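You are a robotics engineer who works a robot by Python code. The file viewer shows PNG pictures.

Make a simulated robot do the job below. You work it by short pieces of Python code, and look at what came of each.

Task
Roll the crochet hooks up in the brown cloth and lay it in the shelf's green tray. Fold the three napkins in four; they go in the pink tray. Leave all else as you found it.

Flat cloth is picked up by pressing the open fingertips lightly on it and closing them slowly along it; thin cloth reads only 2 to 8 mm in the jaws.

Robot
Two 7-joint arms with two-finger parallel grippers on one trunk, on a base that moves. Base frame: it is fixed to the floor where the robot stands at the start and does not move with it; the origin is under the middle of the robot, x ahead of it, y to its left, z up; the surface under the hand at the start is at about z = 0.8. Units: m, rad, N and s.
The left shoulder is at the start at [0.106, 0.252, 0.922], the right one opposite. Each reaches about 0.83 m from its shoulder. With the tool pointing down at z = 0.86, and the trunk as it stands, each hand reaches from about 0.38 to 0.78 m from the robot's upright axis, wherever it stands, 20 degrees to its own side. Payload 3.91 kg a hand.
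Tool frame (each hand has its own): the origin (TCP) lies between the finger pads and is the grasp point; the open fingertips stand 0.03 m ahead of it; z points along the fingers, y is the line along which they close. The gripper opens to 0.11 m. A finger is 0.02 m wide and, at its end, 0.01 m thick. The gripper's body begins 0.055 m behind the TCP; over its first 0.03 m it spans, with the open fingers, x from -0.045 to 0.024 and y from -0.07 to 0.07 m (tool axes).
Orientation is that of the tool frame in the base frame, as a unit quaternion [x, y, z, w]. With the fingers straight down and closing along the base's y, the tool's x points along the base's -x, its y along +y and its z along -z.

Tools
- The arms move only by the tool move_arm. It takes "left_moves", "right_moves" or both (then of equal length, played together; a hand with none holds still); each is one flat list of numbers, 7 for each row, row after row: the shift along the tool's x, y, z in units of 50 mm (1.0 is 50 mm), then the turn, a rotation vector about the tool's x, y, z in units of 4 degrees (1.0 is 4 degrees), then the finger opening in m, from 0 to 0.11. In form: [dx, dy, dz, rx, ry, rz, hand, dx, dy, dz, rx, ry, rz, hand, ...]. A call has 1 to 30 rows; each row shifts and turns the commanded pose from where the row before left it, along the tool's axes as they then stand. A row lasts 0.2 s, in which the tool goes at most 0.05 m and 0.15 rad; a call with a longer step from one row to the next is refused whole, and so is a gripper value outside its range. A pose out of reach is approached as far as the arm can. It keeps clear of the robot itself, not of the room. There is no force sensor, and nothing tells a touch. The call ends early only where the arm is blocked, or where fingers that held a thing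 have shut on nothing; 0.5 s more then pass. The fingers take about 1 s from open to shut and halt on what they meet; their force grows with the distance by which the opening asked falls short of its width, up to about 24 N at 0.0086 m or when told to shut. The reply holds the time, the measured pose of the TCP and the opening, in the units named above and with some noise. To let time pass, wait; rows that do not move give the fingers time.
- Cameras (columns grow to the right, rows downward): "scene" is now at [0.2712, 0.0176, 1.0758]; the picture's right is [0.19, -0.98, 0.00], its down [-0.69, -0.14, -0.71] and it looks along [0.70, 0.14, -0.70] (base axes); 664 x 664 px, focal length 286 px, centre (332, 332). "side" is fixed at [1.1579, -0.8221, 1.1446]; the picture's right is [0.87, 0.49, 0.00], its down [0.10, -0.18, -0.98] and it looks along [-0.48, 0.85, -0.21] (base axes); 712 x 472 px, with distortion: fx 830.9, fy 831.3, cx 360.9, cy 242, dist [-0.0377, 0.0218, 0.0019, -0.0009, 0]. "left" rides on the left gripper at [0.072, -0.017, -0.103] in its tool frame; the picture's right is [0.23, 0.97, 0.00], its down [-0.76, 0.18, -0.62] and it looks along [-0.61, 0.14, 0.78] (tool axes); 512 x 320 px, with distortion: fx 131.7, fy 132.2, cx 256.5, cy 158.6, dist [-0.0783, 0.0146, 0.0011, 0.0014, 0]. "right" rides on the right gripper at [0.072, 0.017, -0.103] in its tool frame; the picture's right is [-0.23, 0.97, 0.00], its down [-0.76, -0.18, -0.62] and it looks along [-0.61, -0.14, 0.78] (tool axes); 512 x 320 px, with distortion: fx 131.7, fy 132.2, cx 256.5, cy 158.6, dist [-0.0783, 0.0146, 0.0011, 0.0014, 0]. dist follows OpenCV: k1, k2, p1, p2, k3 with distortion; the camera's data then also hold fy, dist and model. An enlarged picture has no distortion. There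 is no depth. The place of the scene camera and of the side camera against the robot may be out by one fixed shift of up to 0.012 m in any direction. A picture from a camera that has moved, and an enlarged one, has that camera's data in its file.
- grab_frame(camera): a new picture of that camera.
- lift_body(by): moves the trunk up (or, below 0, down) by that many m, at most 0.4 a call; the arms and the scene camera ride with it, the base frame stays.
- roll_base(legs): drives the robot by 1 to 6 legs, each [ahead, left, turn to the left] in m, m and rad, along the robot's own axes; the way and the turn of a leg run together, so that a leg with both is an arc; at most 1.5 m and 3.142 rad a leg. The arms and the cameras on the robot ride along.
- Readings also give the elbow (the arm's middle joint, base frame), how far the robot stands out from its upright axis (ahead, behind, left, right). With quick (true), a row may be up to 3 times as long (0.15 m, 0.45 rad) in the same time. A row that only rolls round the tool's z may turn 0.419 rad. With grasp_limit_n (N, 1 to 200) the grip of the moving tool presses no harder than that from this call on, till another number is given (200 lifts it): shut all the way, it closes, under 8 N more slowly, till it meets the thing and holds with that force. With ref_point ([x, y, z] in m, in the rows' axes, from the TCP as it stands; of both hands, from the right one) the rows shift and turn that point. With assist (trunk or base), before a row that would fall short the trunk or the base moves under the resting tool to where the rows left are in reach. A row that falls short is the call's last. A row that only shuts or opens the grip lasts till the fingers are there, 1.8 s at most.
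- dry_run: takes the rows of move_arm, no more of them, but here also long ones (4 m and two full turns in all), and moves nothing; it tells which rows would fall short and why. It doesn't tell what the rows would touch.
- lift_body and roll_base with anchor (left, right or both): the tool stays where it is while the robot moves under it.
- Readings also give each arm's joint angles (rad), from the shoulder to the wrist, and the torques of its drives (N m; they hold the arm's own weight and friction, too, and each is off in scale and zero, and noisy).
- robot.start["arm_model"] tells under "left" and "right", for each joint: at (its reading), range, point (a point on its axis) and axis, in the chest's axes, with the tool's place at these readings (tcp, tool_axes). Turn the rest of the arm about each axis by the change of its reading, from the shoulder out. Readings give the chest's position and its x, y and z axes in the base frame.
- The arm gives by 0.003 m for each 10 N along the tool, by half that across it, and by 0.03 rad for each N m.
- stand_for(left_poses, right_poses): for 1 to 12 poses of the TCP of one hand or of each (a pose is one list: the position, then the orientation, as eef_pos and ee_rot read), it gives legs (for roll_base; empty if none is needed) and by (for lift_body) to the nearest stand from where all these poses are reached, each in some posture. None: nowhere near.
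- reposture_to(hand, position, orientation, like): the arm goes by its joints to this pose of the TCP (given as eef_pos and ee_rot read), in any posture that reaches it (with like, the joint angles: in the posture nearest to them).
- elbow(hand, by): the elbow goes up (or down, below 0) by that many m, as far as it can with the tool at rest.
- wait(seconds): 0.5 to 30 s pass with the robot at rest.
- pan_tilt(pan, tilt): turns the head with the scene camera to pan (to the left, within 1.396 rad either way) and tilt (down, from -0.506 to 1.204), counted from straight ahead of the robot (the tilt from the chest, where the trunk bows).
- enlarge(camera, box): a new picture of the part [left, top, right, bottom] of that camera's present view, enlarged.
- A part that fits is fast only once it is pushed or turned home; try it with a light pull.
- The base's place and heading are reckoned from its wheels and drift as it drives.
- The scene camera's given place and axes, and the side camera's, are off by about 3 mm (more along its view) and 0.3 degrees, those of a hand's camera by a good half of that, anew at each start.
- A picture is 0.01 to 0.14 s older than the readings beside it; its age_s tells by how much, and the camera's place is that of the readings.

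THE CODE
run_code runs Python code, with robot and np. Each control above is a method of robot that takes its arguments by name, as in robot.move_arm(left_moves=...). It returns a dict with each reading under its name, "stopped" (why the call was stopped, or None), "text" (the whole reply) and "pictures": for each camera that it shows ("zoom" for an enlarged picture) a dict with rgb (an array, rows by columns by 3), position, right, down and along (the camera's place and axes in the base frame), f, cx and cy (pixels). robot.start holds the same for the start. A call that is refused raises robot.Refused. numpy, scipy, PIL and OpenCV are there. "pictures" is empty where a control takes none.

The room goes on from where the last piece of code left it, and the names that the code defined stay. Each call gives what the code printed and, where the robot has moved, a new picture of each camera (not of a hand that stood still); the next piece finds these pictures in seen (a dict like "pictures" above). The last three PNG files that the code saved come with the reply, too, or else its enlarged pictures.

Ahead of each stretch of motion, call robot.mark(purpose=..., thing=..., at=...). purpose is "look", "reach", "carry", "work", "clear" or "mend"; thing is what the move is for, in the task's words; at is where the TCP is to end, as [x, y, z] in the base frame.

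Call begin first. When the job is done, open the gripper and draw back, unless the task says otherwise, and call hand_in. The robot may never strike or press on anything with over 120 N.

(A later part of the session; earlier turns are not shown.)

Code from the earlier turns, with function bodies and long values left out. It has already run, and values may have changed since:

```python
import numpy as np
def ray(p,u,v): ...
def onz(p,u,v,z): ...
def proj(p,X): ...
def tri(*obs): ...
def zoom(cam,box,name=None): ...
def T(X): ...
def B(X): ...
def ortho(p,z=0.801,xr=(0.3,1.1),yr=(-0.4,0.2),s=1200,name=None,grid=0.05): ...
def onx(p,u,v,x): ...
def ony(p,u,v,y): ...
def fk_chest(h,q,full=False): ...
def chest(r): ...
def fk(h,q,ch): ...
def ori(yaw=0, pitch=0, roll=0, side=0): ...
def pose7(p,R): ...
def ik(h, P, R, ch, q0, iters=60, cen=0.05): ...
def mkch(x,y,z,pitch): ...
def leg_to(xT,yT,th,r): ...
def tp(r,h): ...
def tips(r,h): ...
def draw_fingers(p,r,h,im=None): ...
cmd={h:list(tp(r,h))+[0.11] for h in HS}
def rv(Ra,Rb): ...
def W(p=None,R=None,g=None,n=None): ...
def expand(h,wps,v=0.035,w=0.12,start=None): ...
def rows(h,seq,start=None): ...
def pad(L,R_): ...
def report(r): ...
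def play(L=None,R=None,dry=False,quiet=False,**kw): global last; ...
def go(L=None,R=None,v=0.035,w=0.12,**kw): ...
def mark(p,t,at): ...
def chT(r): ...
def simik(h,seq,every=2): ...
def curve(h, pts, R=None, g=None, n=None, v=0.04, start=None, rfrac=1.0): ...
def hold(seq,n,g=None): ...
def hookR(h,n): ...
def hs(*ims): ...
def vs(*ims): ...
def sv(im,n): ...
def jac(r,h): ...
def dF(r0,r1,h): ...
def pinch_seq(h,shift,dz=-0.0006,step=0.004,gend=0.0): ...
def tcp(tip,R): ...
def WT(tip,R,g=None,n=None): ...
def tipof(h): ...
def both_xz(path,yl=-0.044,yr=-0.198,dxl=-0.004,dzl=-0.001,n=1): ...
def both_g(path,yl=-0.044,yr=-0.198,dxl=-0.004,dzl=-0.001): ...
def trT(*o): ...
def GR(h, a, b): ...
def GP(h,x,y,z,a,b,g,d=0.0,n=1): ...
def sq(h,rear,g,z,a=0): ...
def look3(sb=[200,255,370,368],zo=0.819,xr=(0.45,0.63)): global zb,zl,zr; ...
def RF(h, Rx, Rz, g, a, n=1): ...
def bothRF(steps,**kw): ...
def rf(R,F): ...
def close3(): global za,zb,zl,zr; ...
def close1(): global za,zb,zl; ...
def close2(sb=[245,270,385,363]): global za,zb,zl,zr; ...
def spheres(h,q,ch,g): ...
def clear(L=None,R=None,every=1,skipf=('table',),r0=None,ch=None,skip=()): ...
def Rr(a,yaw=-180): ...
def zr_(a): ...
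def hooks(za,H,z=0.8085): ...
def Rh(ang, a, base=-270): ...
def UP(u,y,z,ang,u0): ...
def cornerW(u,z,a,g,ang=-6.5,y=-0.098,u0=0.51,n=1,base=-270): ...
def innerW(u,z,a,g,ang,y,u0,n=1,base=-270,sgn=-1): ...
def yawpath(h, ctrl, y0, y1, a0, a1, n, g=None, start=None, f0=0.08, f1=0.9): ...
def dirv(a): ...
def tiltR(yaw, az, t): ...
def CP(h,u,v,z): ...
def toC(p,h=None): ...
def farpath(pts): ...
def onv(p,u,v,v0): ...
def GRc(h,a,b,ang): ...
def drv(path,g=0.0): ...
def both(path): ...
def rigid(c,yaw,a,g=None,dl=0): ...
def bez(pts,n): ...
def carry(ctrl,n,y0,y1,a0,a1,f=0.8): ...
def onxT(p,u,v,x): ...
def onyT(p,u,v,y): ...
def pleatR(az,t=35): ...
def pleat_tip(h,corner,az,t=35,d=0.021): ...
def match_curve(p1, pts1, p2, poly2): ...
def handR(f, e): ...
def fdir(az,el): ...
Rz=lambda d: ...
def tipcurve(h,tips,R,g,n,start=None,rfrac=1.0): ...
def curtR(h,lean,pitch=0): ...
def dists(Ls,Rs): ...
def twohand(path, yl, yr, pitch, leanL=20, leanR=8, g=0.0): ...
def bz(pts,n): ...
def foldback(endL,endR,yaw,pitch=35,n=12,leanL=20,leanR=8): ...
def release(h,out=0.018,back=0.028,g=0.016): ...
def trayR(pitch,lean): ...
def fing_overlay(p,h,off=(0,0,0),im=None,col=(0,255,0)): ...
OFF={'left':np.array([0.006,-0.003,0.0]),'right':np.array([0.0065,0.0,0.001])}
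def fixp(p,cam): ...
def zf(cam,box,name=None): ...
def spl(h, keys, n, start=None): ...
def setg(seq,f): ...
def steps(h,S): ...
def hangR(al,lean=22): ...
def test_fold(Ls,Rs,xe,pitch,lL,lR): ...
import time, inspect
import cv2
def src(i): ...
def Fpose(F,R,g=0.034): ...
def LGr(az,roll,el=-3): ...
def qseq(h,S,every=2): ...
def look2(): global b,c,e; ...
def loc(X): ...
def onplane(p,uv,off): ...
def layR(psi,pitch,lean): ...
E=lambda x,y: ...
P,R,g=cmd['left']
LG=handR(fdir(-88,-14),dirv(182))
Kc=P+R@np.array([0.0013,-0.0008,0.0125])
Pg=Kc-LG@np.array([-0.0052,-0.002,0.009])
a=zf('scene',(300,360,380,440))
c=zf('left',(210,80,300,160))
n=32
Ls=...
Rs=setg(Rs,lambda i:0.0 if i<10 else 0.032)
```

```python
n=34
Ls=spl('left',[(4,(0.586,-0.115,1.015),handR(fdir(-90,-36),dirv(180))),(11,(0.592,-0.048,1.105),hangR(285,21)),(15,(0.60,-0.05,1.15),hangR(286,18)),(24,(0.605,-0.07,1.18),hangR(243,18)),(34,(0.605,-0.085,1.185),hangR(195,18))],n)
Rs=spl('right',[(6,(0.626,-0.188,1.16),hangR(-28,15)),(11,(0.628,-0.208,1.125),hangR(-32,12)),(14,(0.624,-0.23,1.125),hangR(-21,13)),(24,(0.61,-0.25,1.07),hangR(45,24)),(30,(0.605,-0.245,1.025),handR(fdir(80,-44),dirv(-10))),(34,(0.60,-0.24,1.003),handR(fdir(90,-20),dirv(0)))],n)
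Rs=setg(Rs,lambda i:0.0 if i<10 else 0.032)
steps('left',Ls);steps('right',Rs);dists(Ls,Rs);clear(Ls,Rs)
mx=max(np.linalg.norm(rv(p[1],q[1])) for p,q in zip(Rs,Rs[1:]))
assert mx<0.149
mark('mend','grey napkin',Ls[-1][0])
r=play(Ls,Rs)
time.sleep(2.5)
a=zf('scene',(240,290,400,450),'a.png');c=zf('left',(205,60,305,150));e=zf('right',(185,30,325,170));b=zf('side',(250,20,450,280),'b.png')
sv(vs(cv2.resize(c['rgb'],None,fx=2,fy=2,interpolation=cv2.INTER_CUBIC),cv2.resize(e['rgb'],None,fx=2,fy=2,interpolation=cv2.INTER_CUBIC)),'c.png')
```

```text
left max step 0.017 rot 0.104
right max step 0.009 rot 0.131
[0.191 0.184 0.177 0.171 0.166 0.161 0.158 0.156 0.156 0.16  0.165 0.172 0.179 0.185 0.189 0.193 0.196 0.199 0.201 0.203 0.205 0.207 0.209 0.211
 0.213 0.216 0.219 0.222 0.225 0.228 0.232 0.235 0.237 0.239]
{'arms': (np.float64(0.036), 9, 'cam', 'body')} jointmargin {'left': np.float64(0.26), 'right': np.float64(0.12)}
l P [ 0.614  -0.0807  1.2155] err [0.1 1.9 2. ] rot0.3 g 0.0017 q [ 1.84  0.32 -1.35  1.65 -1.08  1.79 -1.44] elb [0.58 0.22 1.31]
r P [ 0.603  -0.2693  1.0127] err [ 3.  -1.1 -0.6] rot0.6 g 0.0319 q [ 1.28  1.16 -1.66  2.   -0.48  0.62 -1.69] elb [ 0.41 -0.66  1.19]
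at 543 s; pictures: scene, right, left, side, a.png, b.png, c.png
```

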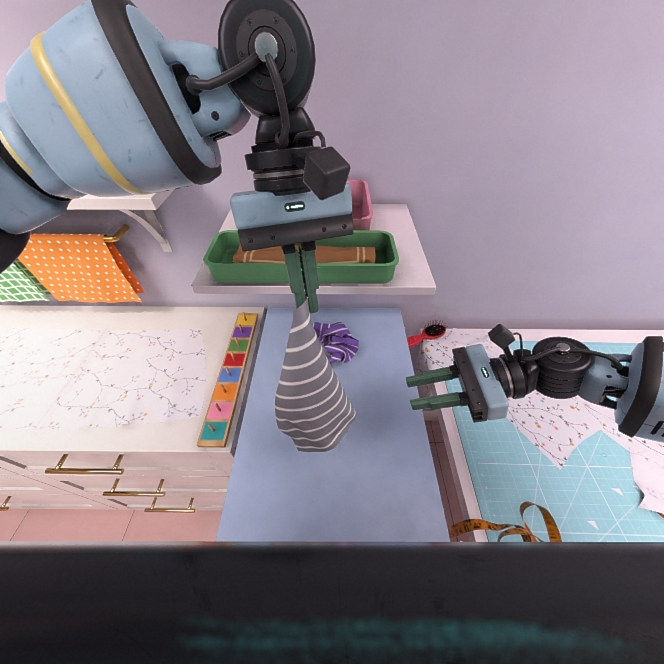

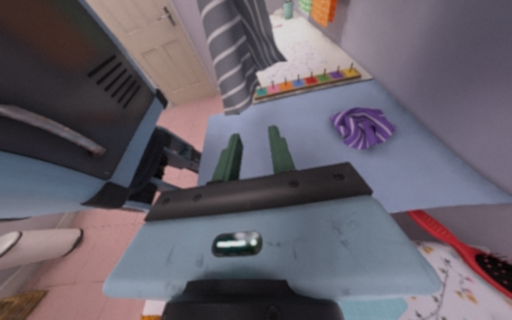

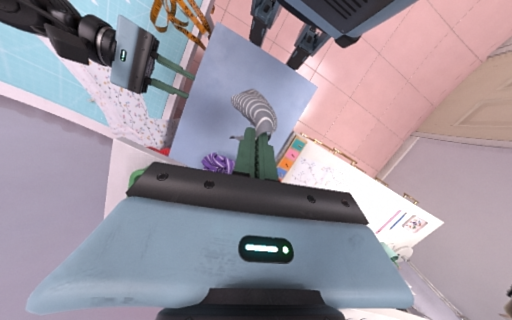

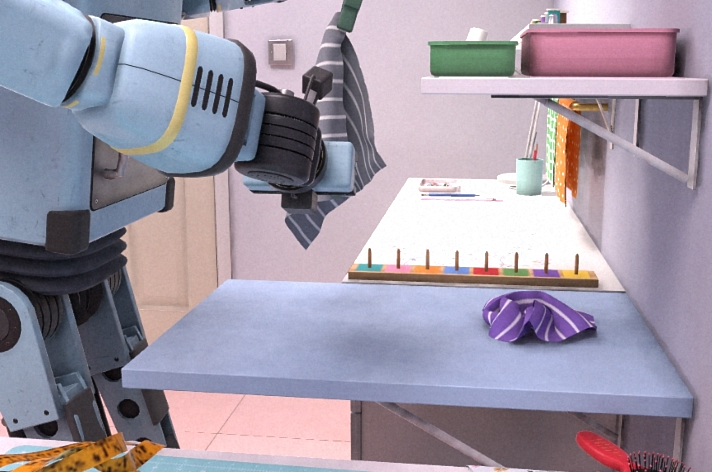

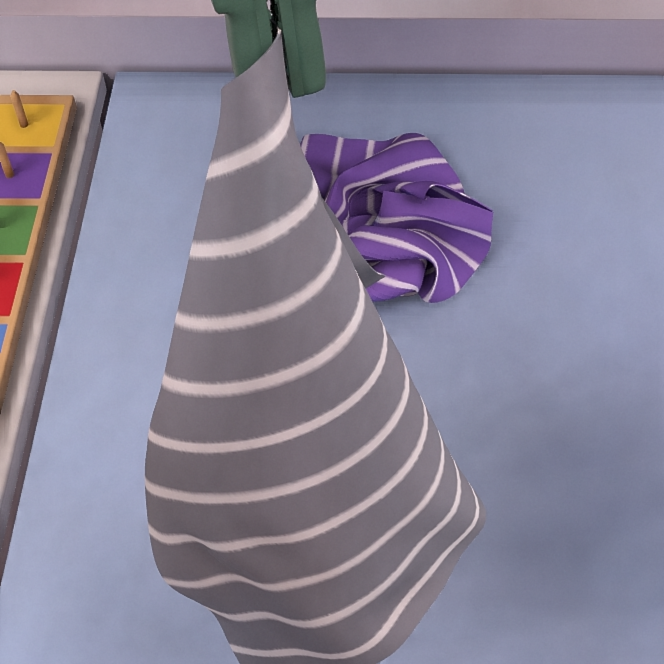

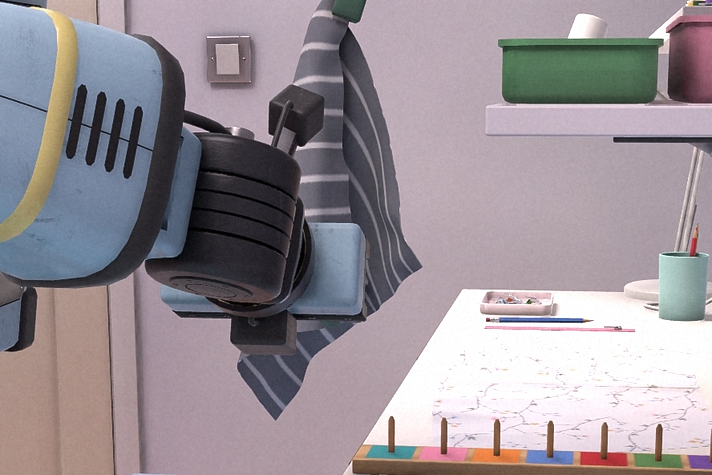

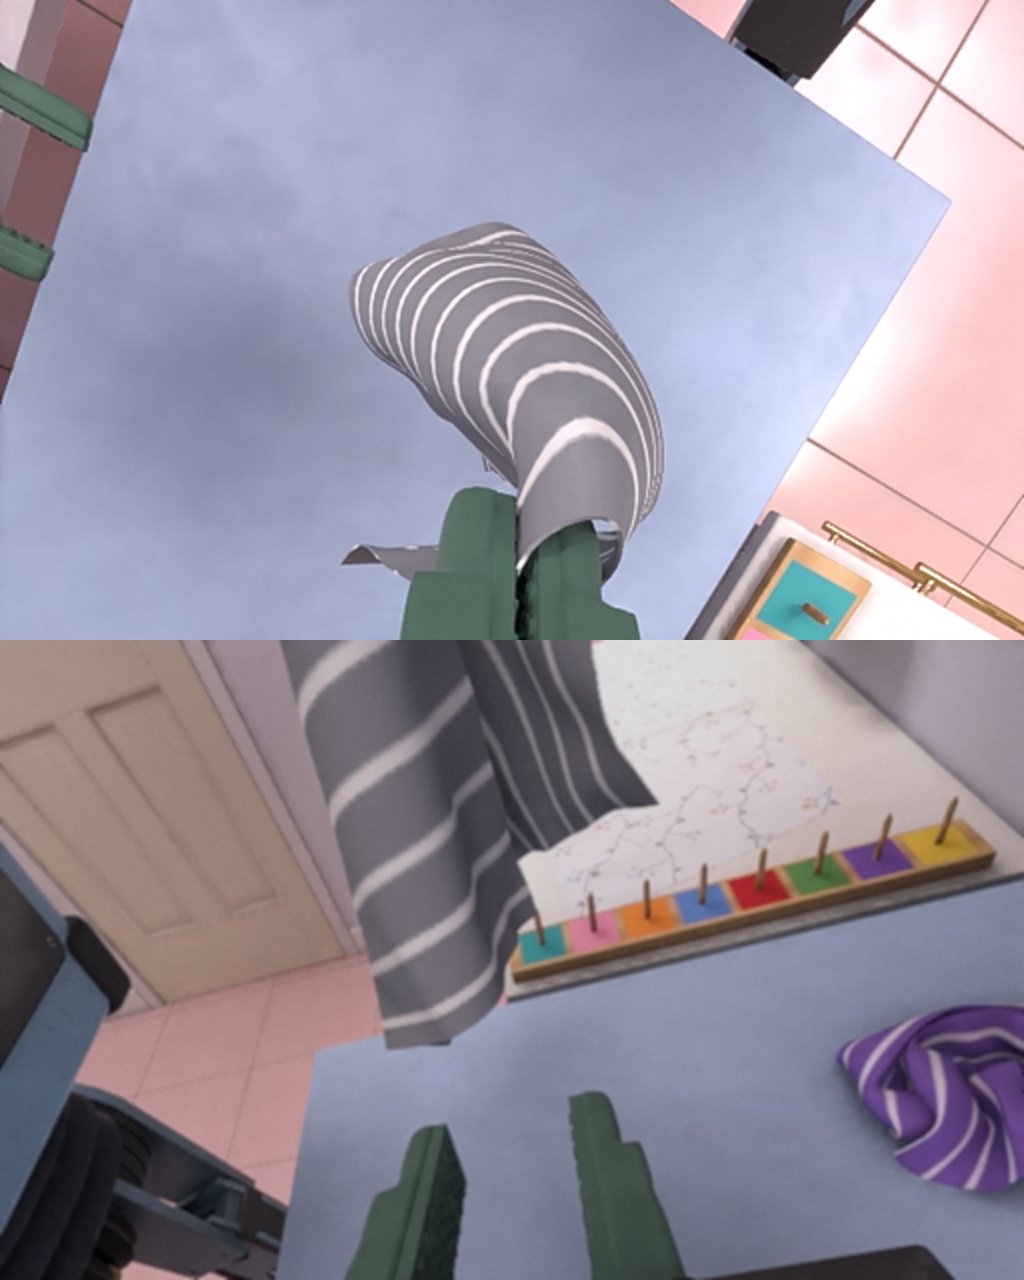

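```python
print([np.round(j['range'],2) for j in robot.start['arm_model']['left']['joints']] if 'joints' in robot.start['arm_model']['left'] else robot.start['arm_model']['left'])
C1,er=trT((a,384,277),(b,421,267),(c,171,282.5),(e,329,82));print('C1',C1,er,tipof('left')-OFF['left'])
_=match_curve(e,[(305,83),(285,94),(270,104)],b,[(421,267),(400,283),(380,305),(365,315)])
_=match_curve(c,[(195,280),(215,281)],b,[(421,267),(400,283),(380,305),(365,315)])
for al,lean in [(420,-10),(440,-15),(455,-20),(440,-35),(470,-35)]:
    n=36
    Ls=spl('left',[(9,(0.605,-0.085,1.185),hangR(195+(al-195)*0.25,15)),(18,(0.61,-0.085,1.185),hangR(195+(al-195)*0.5,8)),(27,(0.615,-0.085,1.185),hangR(195+(al-195)*0.75,lean*0.4)),(36,(0.62,-0.085,1.185),hangR(al,lean))],n)
    print(al,lean,np.round(clear(Ls,None)['left'],2));play(Ls,None,dry=True)
```

```text
{'at': [2.90109, 1.139, -1.62909, 1.79699, 1.96629, -1.99962, 0.73199], 'range': [[-1.15192, 2.96706], [-0.40143, 2.56563], [-2.56563, 2.56563], [0.03491, 2.51327], [-2.86234, 2.86234], [-2.00713, 2.00713], [-3.00197, 3.00197]], 'point': [[0.02, 0.182, 0.0], [0.02, 0.252, 0.0], [0.03, 0.3427, 0.0406], [0.0614, 0.5417, 0.1613], [0.09, 0.5054, 0.253], [0.1408, 0.3778, 0.4104], [0.1764, 0.3776, 0.3685]], 'axis': [[0.0, -1.0, 0.0], [-0.9712, 0.0, 0.2382], [-0.0997, -0.9082, -0.4065], [0.957, 0.0244, -0.2892], [-0.2433, 0.6109, -0.7534], [-0.5148, -0.7396, -0.4335], [-0.6465, 0.0029, 0.7629]], 'slides': [False, False, False, False, False, False, False], 'tcp': [0.2637, 0.3772, 0.2655], 'tool_axes': [[-0.7629, 0.0063, -0.6465], [0.0067, 1.0, 0.0019], [0.6465, -0.0029, -0.7629]]}
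C1 [ 0.6596 -0.1117  1.0161] [0.0003, 0.0014, 0.0006, 0.0006] [ 0.599 -0.082  1.185]
(305, 83) [407. 278.] [ 0.6466 -0.0743  1.0039] [0.0001, 0.0001]
(285, 94) [391. 293.] [ 0.6308 -0.0469  0.9882] [0.0, 0.0]
(270, 104) [375. 308.] [ 0.6158 -0.0239  0.973 ] [0.0001, 0.0001]
(195, 280) [410. 275.] [ 0.6513 -0.0968  1.0084] [0.0, 0.0]
(215, 281) [405. 279.] [ 0.6462 -0.0829  1.0039] [0.0, 0.0]
{} jointmargin {'left': np.float64(0.35)}
420 -10 [ 2.24  0.38 -1.8   1.79 -0.95  1.34  2.34]
36 rows: every row is in reach
{} jointmargin {'left': np.float64(0.36)}
440 -15 [ 2.34  0.43 -1.92  1.87 -0.89  1.15  2.63]
36 rows: every row is in reach
{} jointmargin {'left': np.float64(0.2)}
455 -20 [ 2.51  0.43 -2.11  1.96 -0.79  0.9   2.8 ]
36 rows: every row is in reach
{} jointmargin {'left': np.float64(0.36)}
440 -35 [ 2.18  0.65 -1.84  1.95 -0.84  0.96  2.49]
36 rows: every row is in reach
{} jointmargin {'left': np.float64(0.13)}
470 -35 [ 2.77  0.4  -2.43  2.18 -0.51  0.37  2.76]
36 rows: every row is in reach
at 543 s; pictures: scene, side
```

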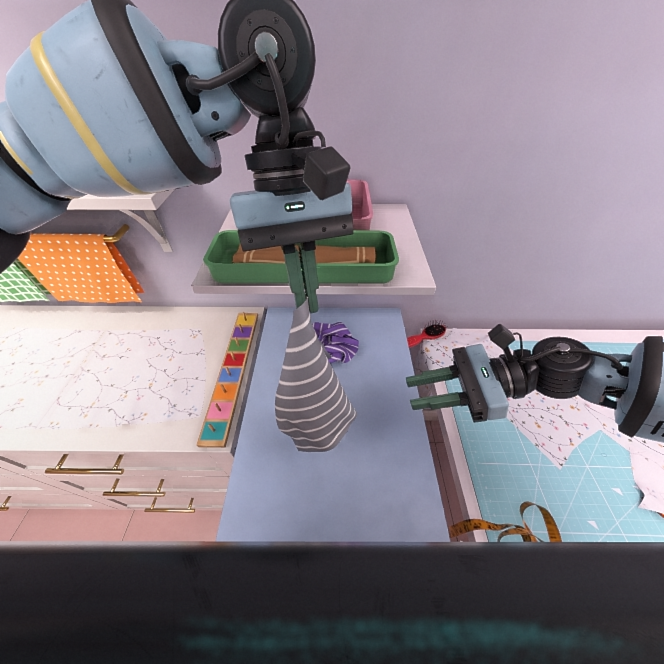

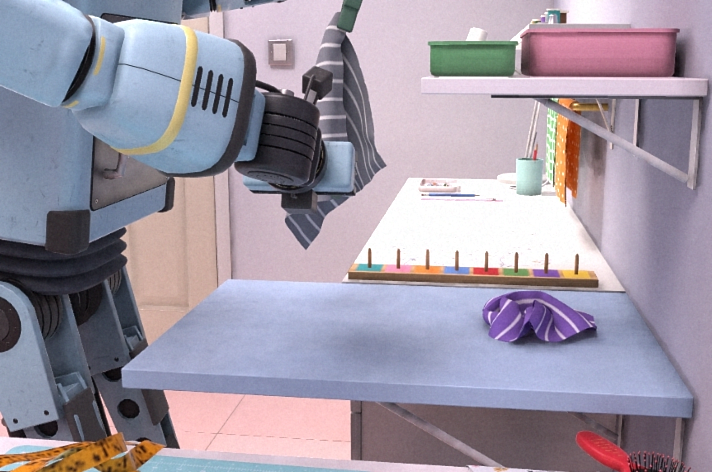

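```python
al,lean=448,-28;n=34
Ls=spl('left',[(9,(0.605,-0.085,1.185),hangR(195+(al-195)*0.26,14)),(17,(0.612,-0.085,1.185),hangR(195+(al-195)*0.52,6)),(25,(0.618,-0.085,1.185),hangR(195+(al-195)*0.78,-8)),(34,(0.622,-0.085,1.185),hangR(al,lean))],n)
steps('left',Ls);clear(Ls,None)
assert max(np.linalg.norm(rv(p[1],q[1])) for p,q in zip(Ls,Ls[1:]))<0.149
mark('work','grey napkin',Ls[-1][0])
r=play(Ls,None)
time.sleep(2.5)
a=zf('scene',(250,290,410,450),'a.png');c=zf('left',(195,50,315,160));e=zf('right',(185,20,325,160));b=zf('side',(270,20,470,280),'b.png')
sv(vs(cv2.resize(c['rgb'],None,fx=2,fy=2,interpolation=cv2.INTER_CUBIC),cv2.resize(e['rgb'],None,fx=2,fy=2,interpolation=cv2.INTER_CUBIC)),'c.png')
```

```text
left max step 0.002 rot 0.154
{} jointmargin {'left': np.float64(0.33)}
Traceback (most recent call last):
  File "code344", line 4, in <module>
    assert max(np.linalg.norm(rv(p[1],q[1])) for p,q in zip(Ls,Ls[1:]))<0.149
           ^^^^^^^^^^^^^^^^^^^^^^^^^^^^^^^^^^^^^^^^^^^^^^^^^^^^^^^^^^^^^^^^^^
AssertionError
at 543 s; pictures: none, as the robot has not moved
```

```python
n=36
Ls=spl('left',[(9,(0.605,-0.085,1.185),hangR(195+(al-195)*0.24,14)),(18,(0.612,-0.085,1.185),hangR(195+(al-195)*0.51,6)),(27,(0.618,-0.085,1.185),hangR(195+(al-195)*0.78,-9)),(36,(0.622,-0.085,1.185),hangR(al,lean))],n)
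steps('left',Ls);clear(Ls,None)
assert max(np.linalg.norm(rv(p[1],q[1])) for p,q in zip(Ls,Ls[1:]))<0.149
mark('work','grey napkin',Ls[-1][0])
r=play(Ls,None)
time.sleep(2.5)
a=zf('scene',(250,290,410,450),'a.png');c=zf('left',(195,50,315,160));e=zf('right',(185,20,325,160));b=zf('side',(270,20,470,280),'b.png')
sv(vs(cv2.resize(c['rgb'],None,fx=2,fy=2,interpolation=cv2.INTER_CUBIC),cv2.resize(e['rgb'],None,fx=2,fy=2,interpolation=cv2.INTER_CUBIC)),'c.png')
```

```text
left max step 0.002 rot 0.141
{} jointmargin {'left': np.float64(0.33)}
l P [ 0.6223 -0.0687  1.2129] err [-0.2  2.2  1.4] rot0.4 g 0.0017 q [ 2.32  0.58 -1.94  1.97 -0.88  0.94  2.69] elb [0.5  0.3  1.42]
r P [ 0.603  -0.2697  1.0127] err [ 3.  -1.5 -0.6] rot0.5 g 0.0319 q [ 1.28  1.16 -1.66  2.   -0.48  0.62 -1.69] elb [ 0.41 -0.66  1.19]
at 555 s; pictures: scene, left, side, a.png, b.png, c.png
```

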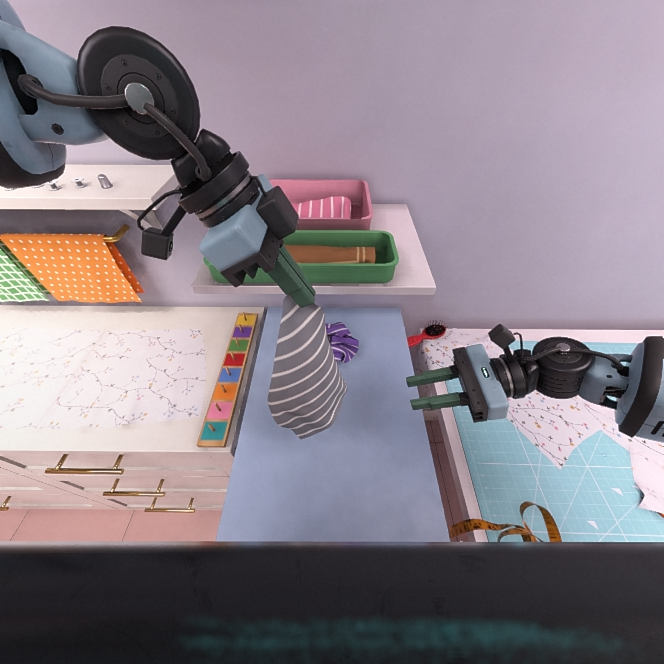

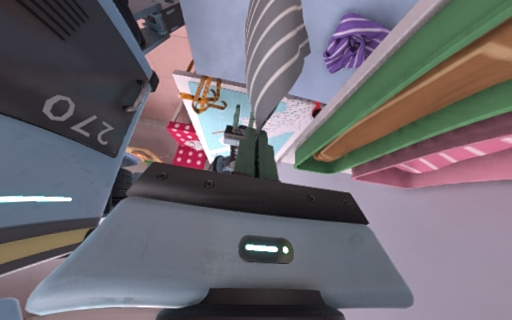

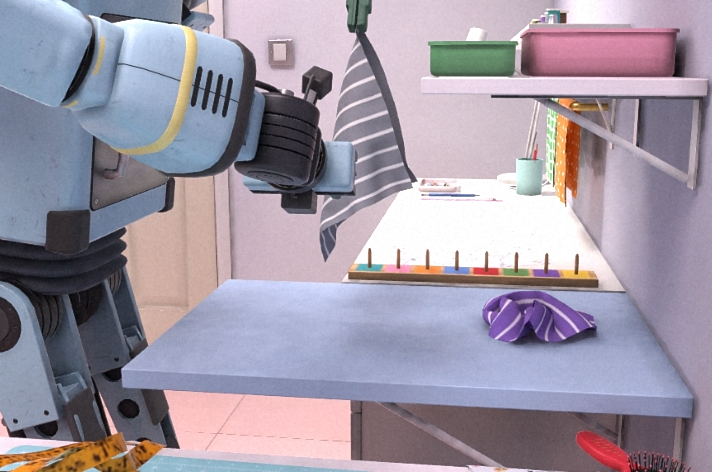

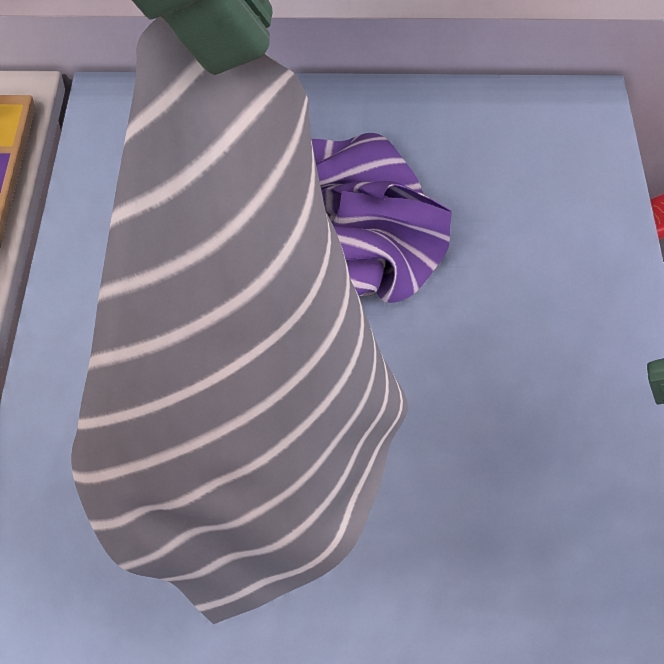

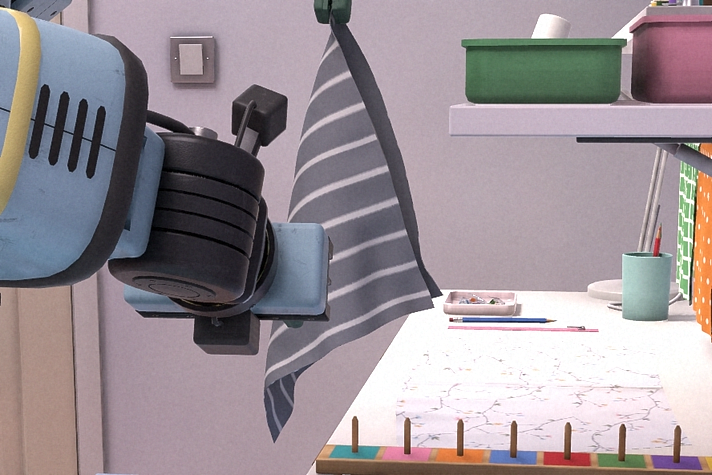

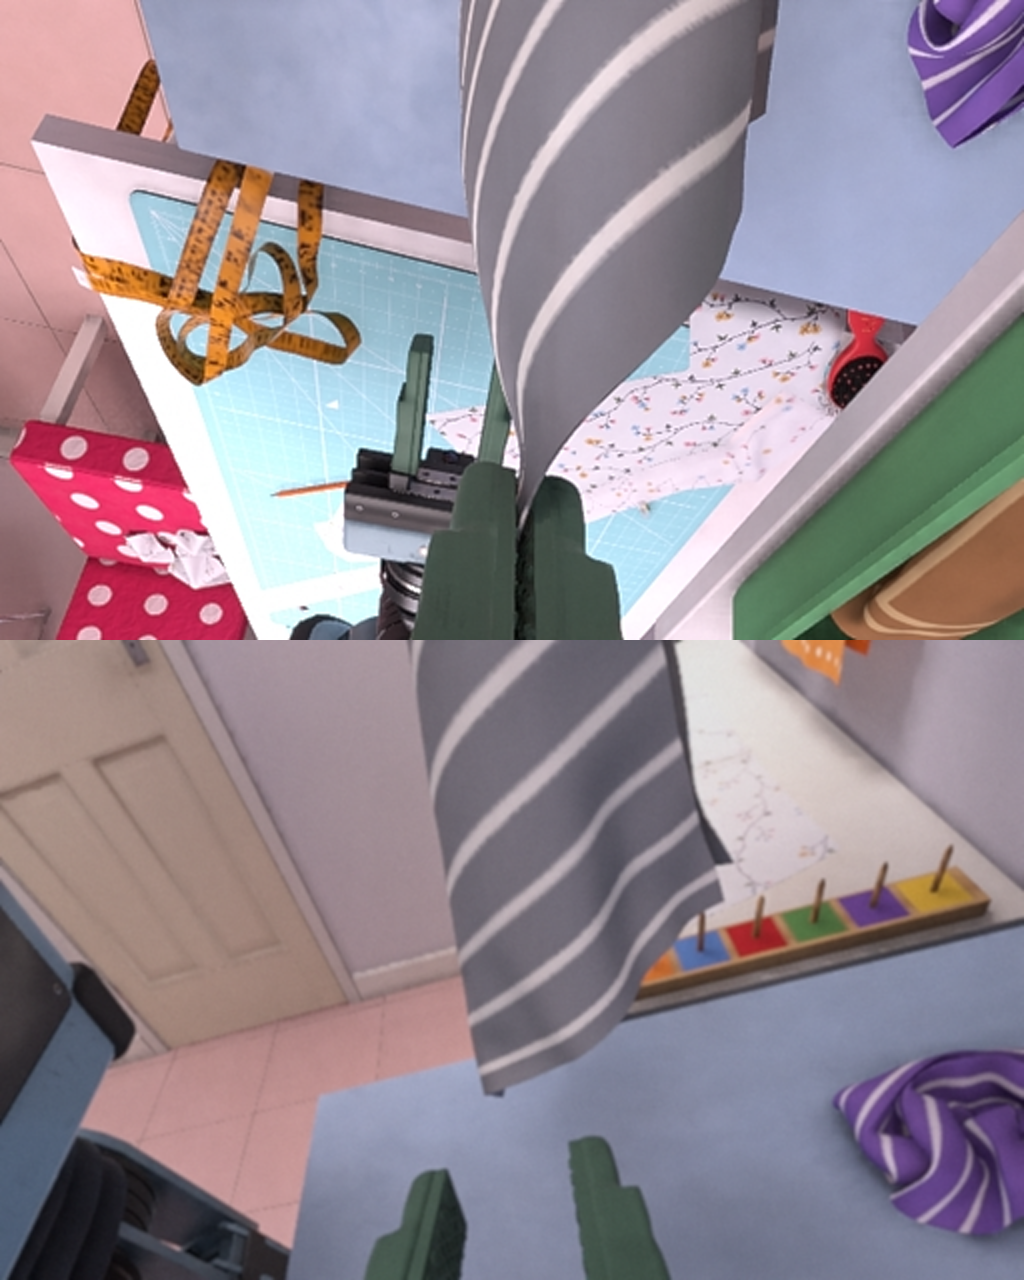

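```python
Ls=tipcurve('left',[(0.605,-0.085,1.185)],hangR(405,-15),0.0,8)
steps('left',Ls);clear(Ls,None)
r=play(Ls,None)
time.sleep(2.5)
a=zf('scene',(250,290,410,450),'a.png');c=zf('left',(205,30,345,160));e=zf('right',(185,20,325,160));b=zf('side',(270,20,470,280),'b.png')
sv(vs(cv2.resize(c['rgb'],None,fx=2,fy=2,interpolation=cv2.INTER_CUBIC),cv2.resize(e['rgb'],None,fx=2,fy=2,interpolation=cv2.INTER_CUBIC)),'c.png')
```

```text
left max step 0.002 rot 0.116
{} jointmargin {'left': np.float64(0.39)}
l P [ 0.6108 -0.0779  1.2158] err [0.3 1.6 1.8] rot0.2 g 0.0017 q [ 2.23  0.41 -1.8   1.78 -0.86  1.35  2.05] elb [0.54 0.25 1.42]
r P [ 0.6029 -0.2697  1.0129] err [ 2.9 -1.5 -0.4] rot0.5 g 0.0319 q [ 1.28  1.16 -1.66  2.   -0.48  0.62 -1.69] elb [ 0.41 -0.66  1.19]
at 560 s; pictures: scene, left, side, a.png, b.png, c.png
```

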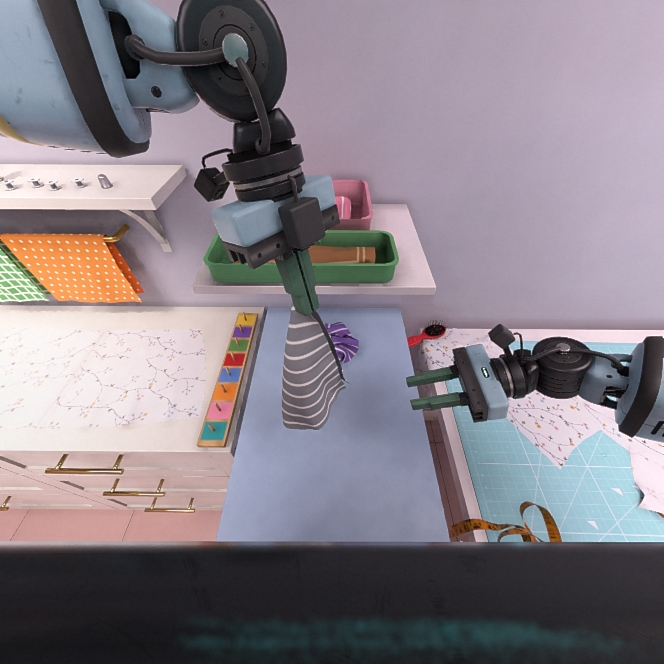

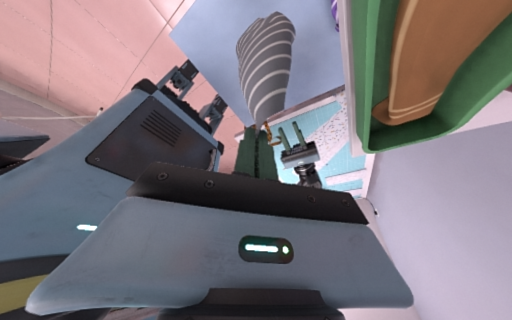

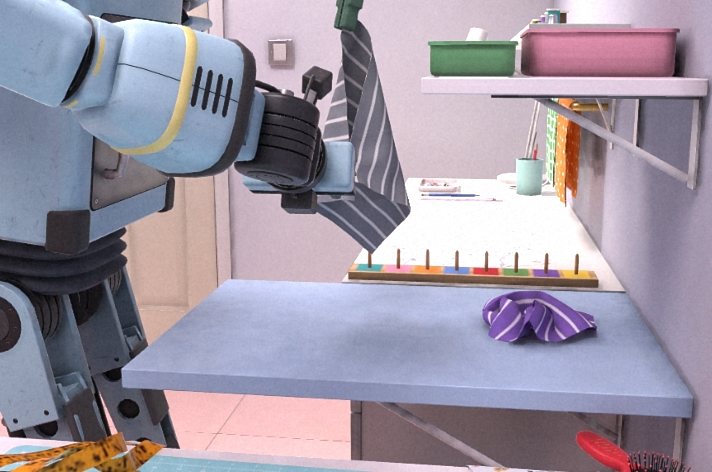

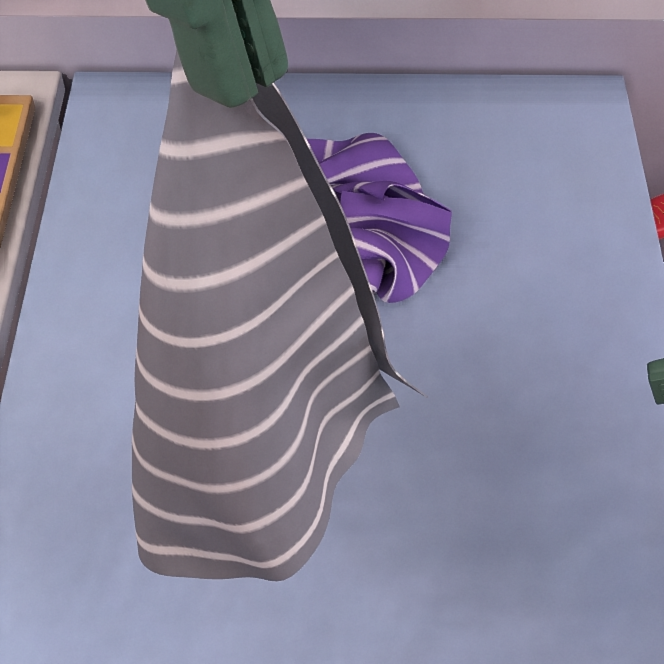

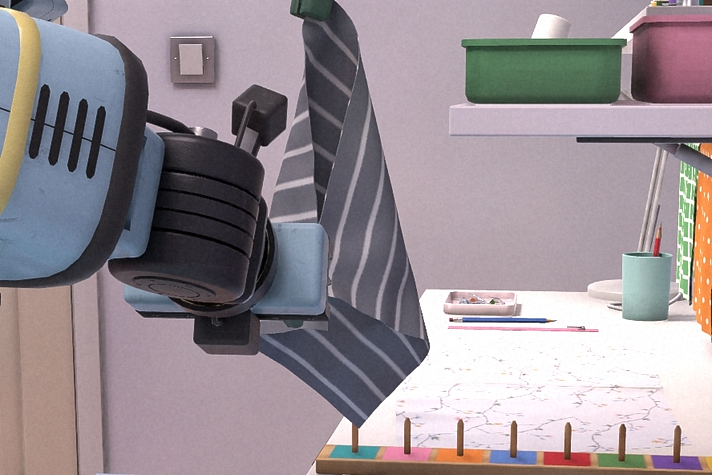

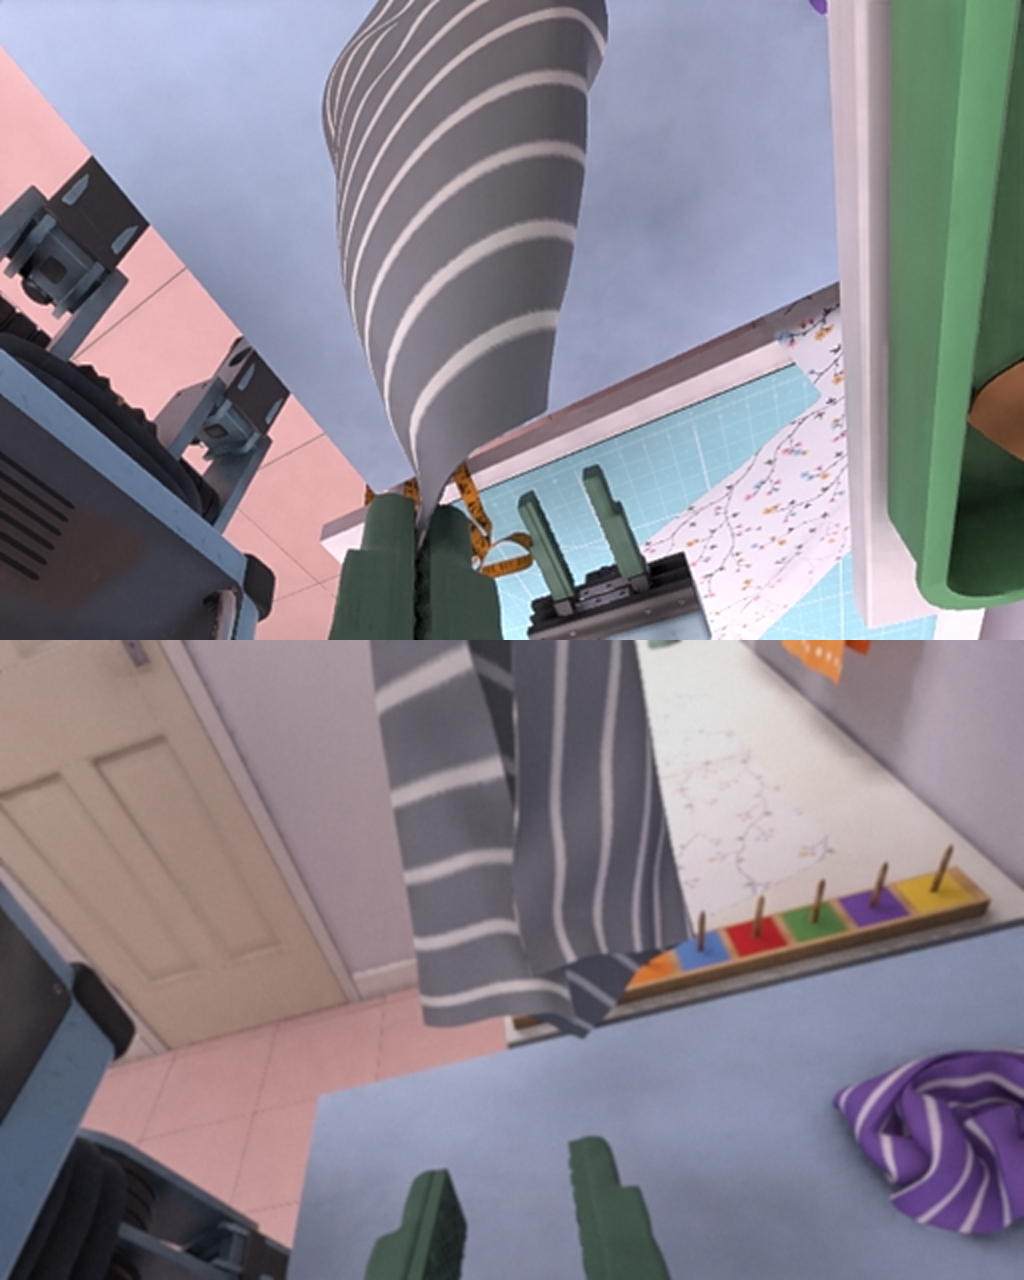

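```python
a=zf('scene',(320,350,380,410),'a.png');e=zf('right',(235,60,295,115));sv(cv2.resize(np.clip((e['rgb'].astype(float)-30)*1.7,0,255).astype(np.uint8),None,fx=2.5,fy=2.5,interpolation=cv2.INTER_CUBIC),'c.png')
b=zf('side',(335,140,415,225));sv(cv2.resize(np.clip((b['rgb'].astype(float)-40)*1.8,0,255).astype(np.uint8),None,fx=2,fy=2,interpolation=cv2.INTER_CUBIC),'b.png')
```

```text
at 560 s; pictures: a.png, c.png, b.png
```

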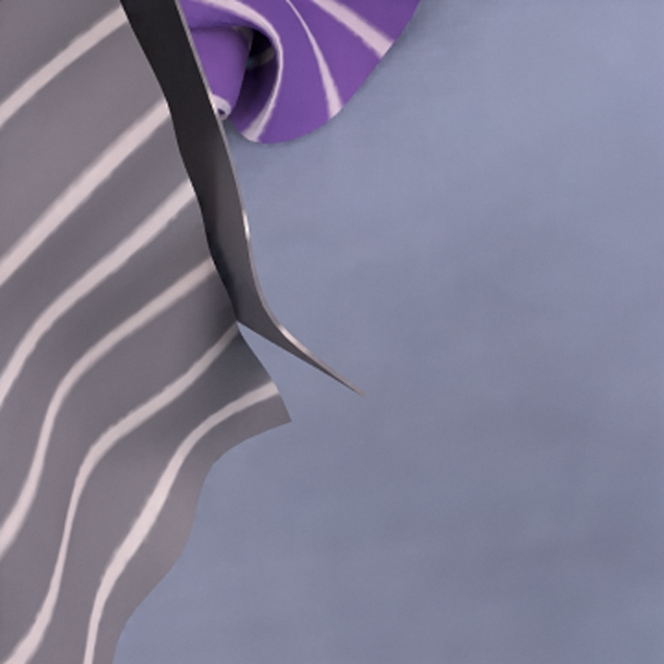

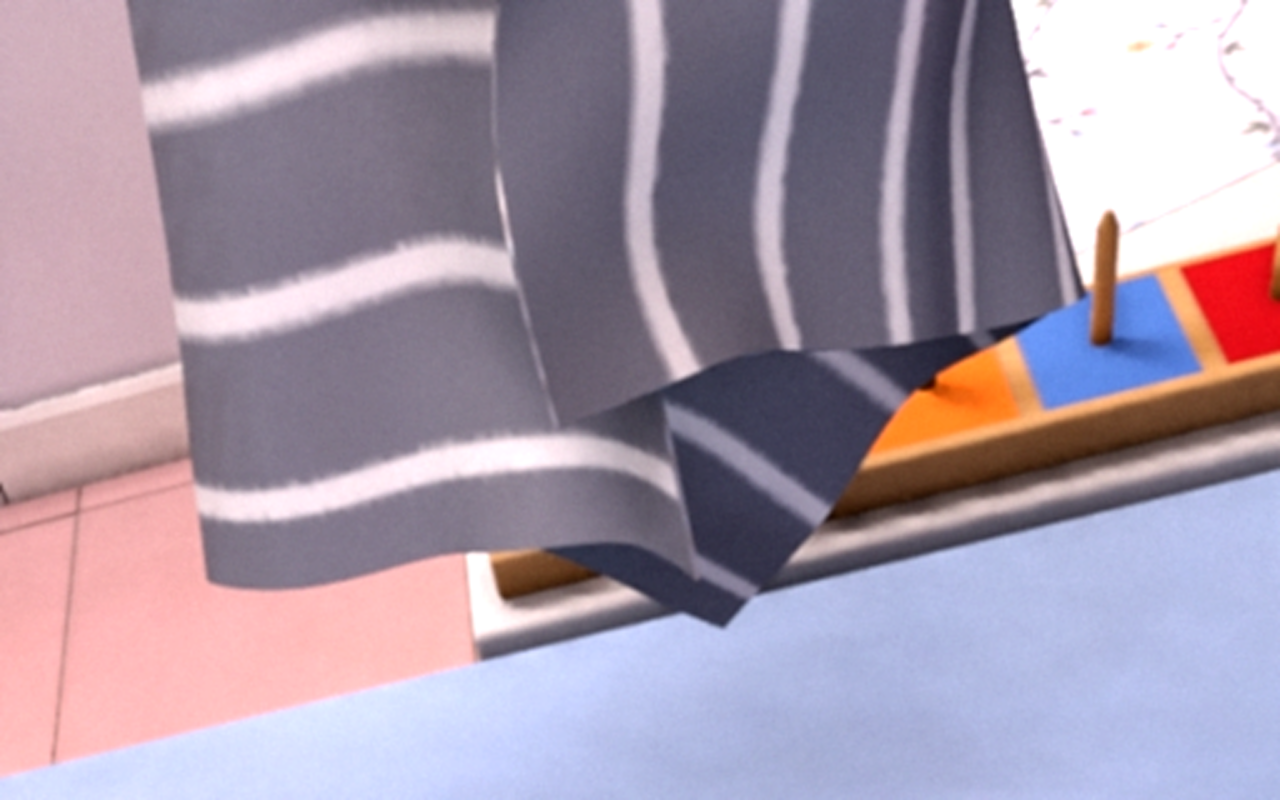

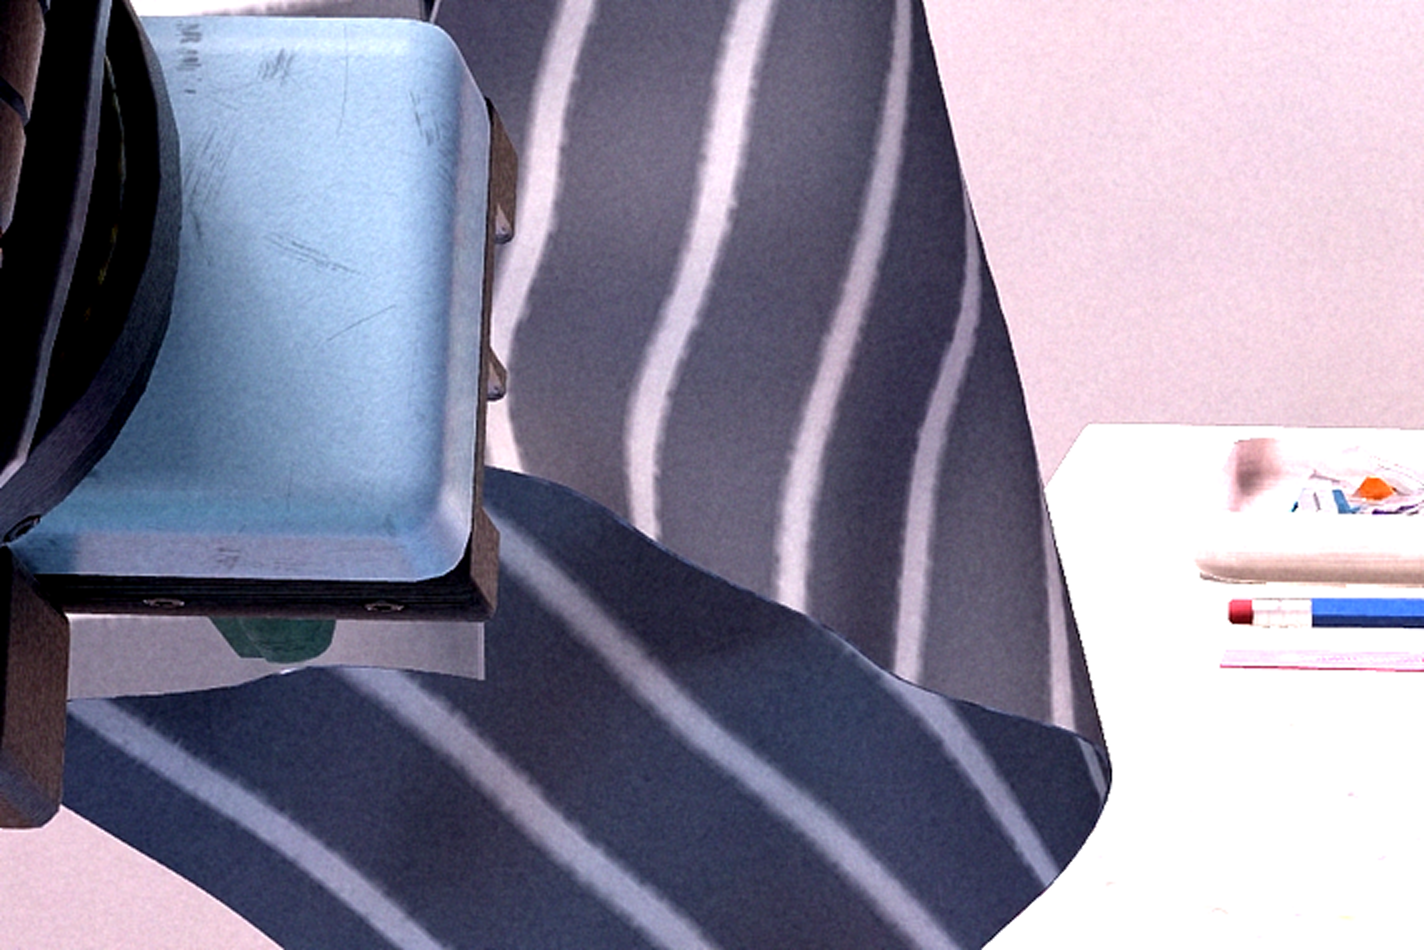

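```python
C1,er=trT((a,363,395),(e,*E(560,425)));print('C1',C1,er)
print('C3',trT((a,291,421),(e,*E(697,577)),(b,242,340)))
print('bottom hem',trT((e,*E(683,375)),(b,252,235)),trT((e,*E(790,350)),(b,323,269)),trT((e,*E(900,343)),(b,396,305)))
print('vert');_=match_curve(a,[(320,363),(280,326),(252,270),(240,200)],e,np.array([(560,425),(540,370),(518,290),(500,200),(493,100),(497,0)])/2.5)
print('C3 vert');_=match_curve(a,[(275,385),(238,322),(213,258)],e,np.array([(697,577),(682,490),(665,400),(640,300),(615,200)])/2.5)
print(tipof('left')-OFF['left'],tipof('right')-OFF['right'])
```

```text
C1 [ 0.6078 -0.1469  1.0029] [0.0001, 0.0001]
C3 (array([ 0.6216, -0.1368,  0.973 ]), [0.0008, 0.001, 0.0017])
bottom hem (array([ 0.6237, -0.1312,  0.9966]), [0.0013, 0.0013]) (array([ 0.6381, -0.1133,  0.9862]), [0.0013, 0.0013]) (array([ 0.6541, -0.0998,  0.9758]), [0.0013, 0.0013])
vert
(320, 363) [206. 112.] [ 0.606  -0.1396  1.0153] [0.0, 0.0]
(280, 326) [199.  62.] [ 0.6064 -0.1332  1.025 ] [0.0, 0.0]
(252, 270) [199.   3.] [ 0.6092 -0.1288  1.0359] [0.0, 0.0]
(240, 200) [199.   0.] [ 0.6134 -0.1281  1.0394] [0.0049, 0.0049]
C3 vert
(275, 385) [272. 192.] [ 0.6203 -0.1342  0.985 ] [0.0, 0.0]
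(238, 322) [254. 111.] [ 0.6188 -0.1276  1.0063] [0.0, 0.0]
(213, 258) [246.  81.] [ 0.6208 -0.1244  1.0153] [0.0034, 0.0034]
[ 0.599 -0.082  1.185] [ 0.5935 -0.24    1.002 ]
at 560 s; pictures: none, as the robot has not moved
```

```python
t0=tipof('left')-OFF['left'];rot=35;t1=np.array([0.595,-0.085,1.185]);n=7
Ls=tipcurve('left',[t1],hangR(405+rot,-15),0.0,n)
Kp=t1-OFF['left']+Rz(rot)@(C1-t0);print(Kp)
RG=handR(fdir(80,-15),dirv(-10))
Rs=tipcurve('right',[Kp+OFF['right']-0.03*RG[:,2]+0.005*RG[:,0]],RG,0.022,n)
steps('left',Ls);steps('right',Rs);clear(Ls,Rs)
mark('reach','grey napkin',Rs[-1][0])
r=play(Ls,Rs)
time.sleep(2.5)
a=zf('scene',(310,340,390,420),'a.png');e=zf('right',(215,70,305,160));sv(cv2.resize(np.clip((e['rgb'].astype(float)-30)*1.5,0,255).astype(np.uint8),None,fx=2.5,fy=2.5,interpolation=cv2.INTER_CUBIC),'c.png')
```

```text
[ 0.6334 -0.1301  1.0029]
left max step 0.002 rot 0.104
right max step 0.015 rot 0.033
{} jointmargin {'left': np.float64(0.35), 'right': np.float64(0.46)}
l P [ 0.5966 -0.0756  1.2155] err [0.2 1.8 1.5] rot0.5 g 0.0017 q [ 2.39  0.46 -1.93  1.96 -0.87  1.11  2.67] elb [0.51 0.26 1.45]
r P [ 0.6312 -0.1869  1.023 ] err [ 1.2 -1.  -1.2] rot0.6 g 0.0232 q [ 1.24  0.97 -1.62  2.04 -0.47  0.26 -1.6 ] elb [ 0.45 -0.62  1.16]
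at 564 s; pictures: scene, right, left, side, a.png, c.png
```

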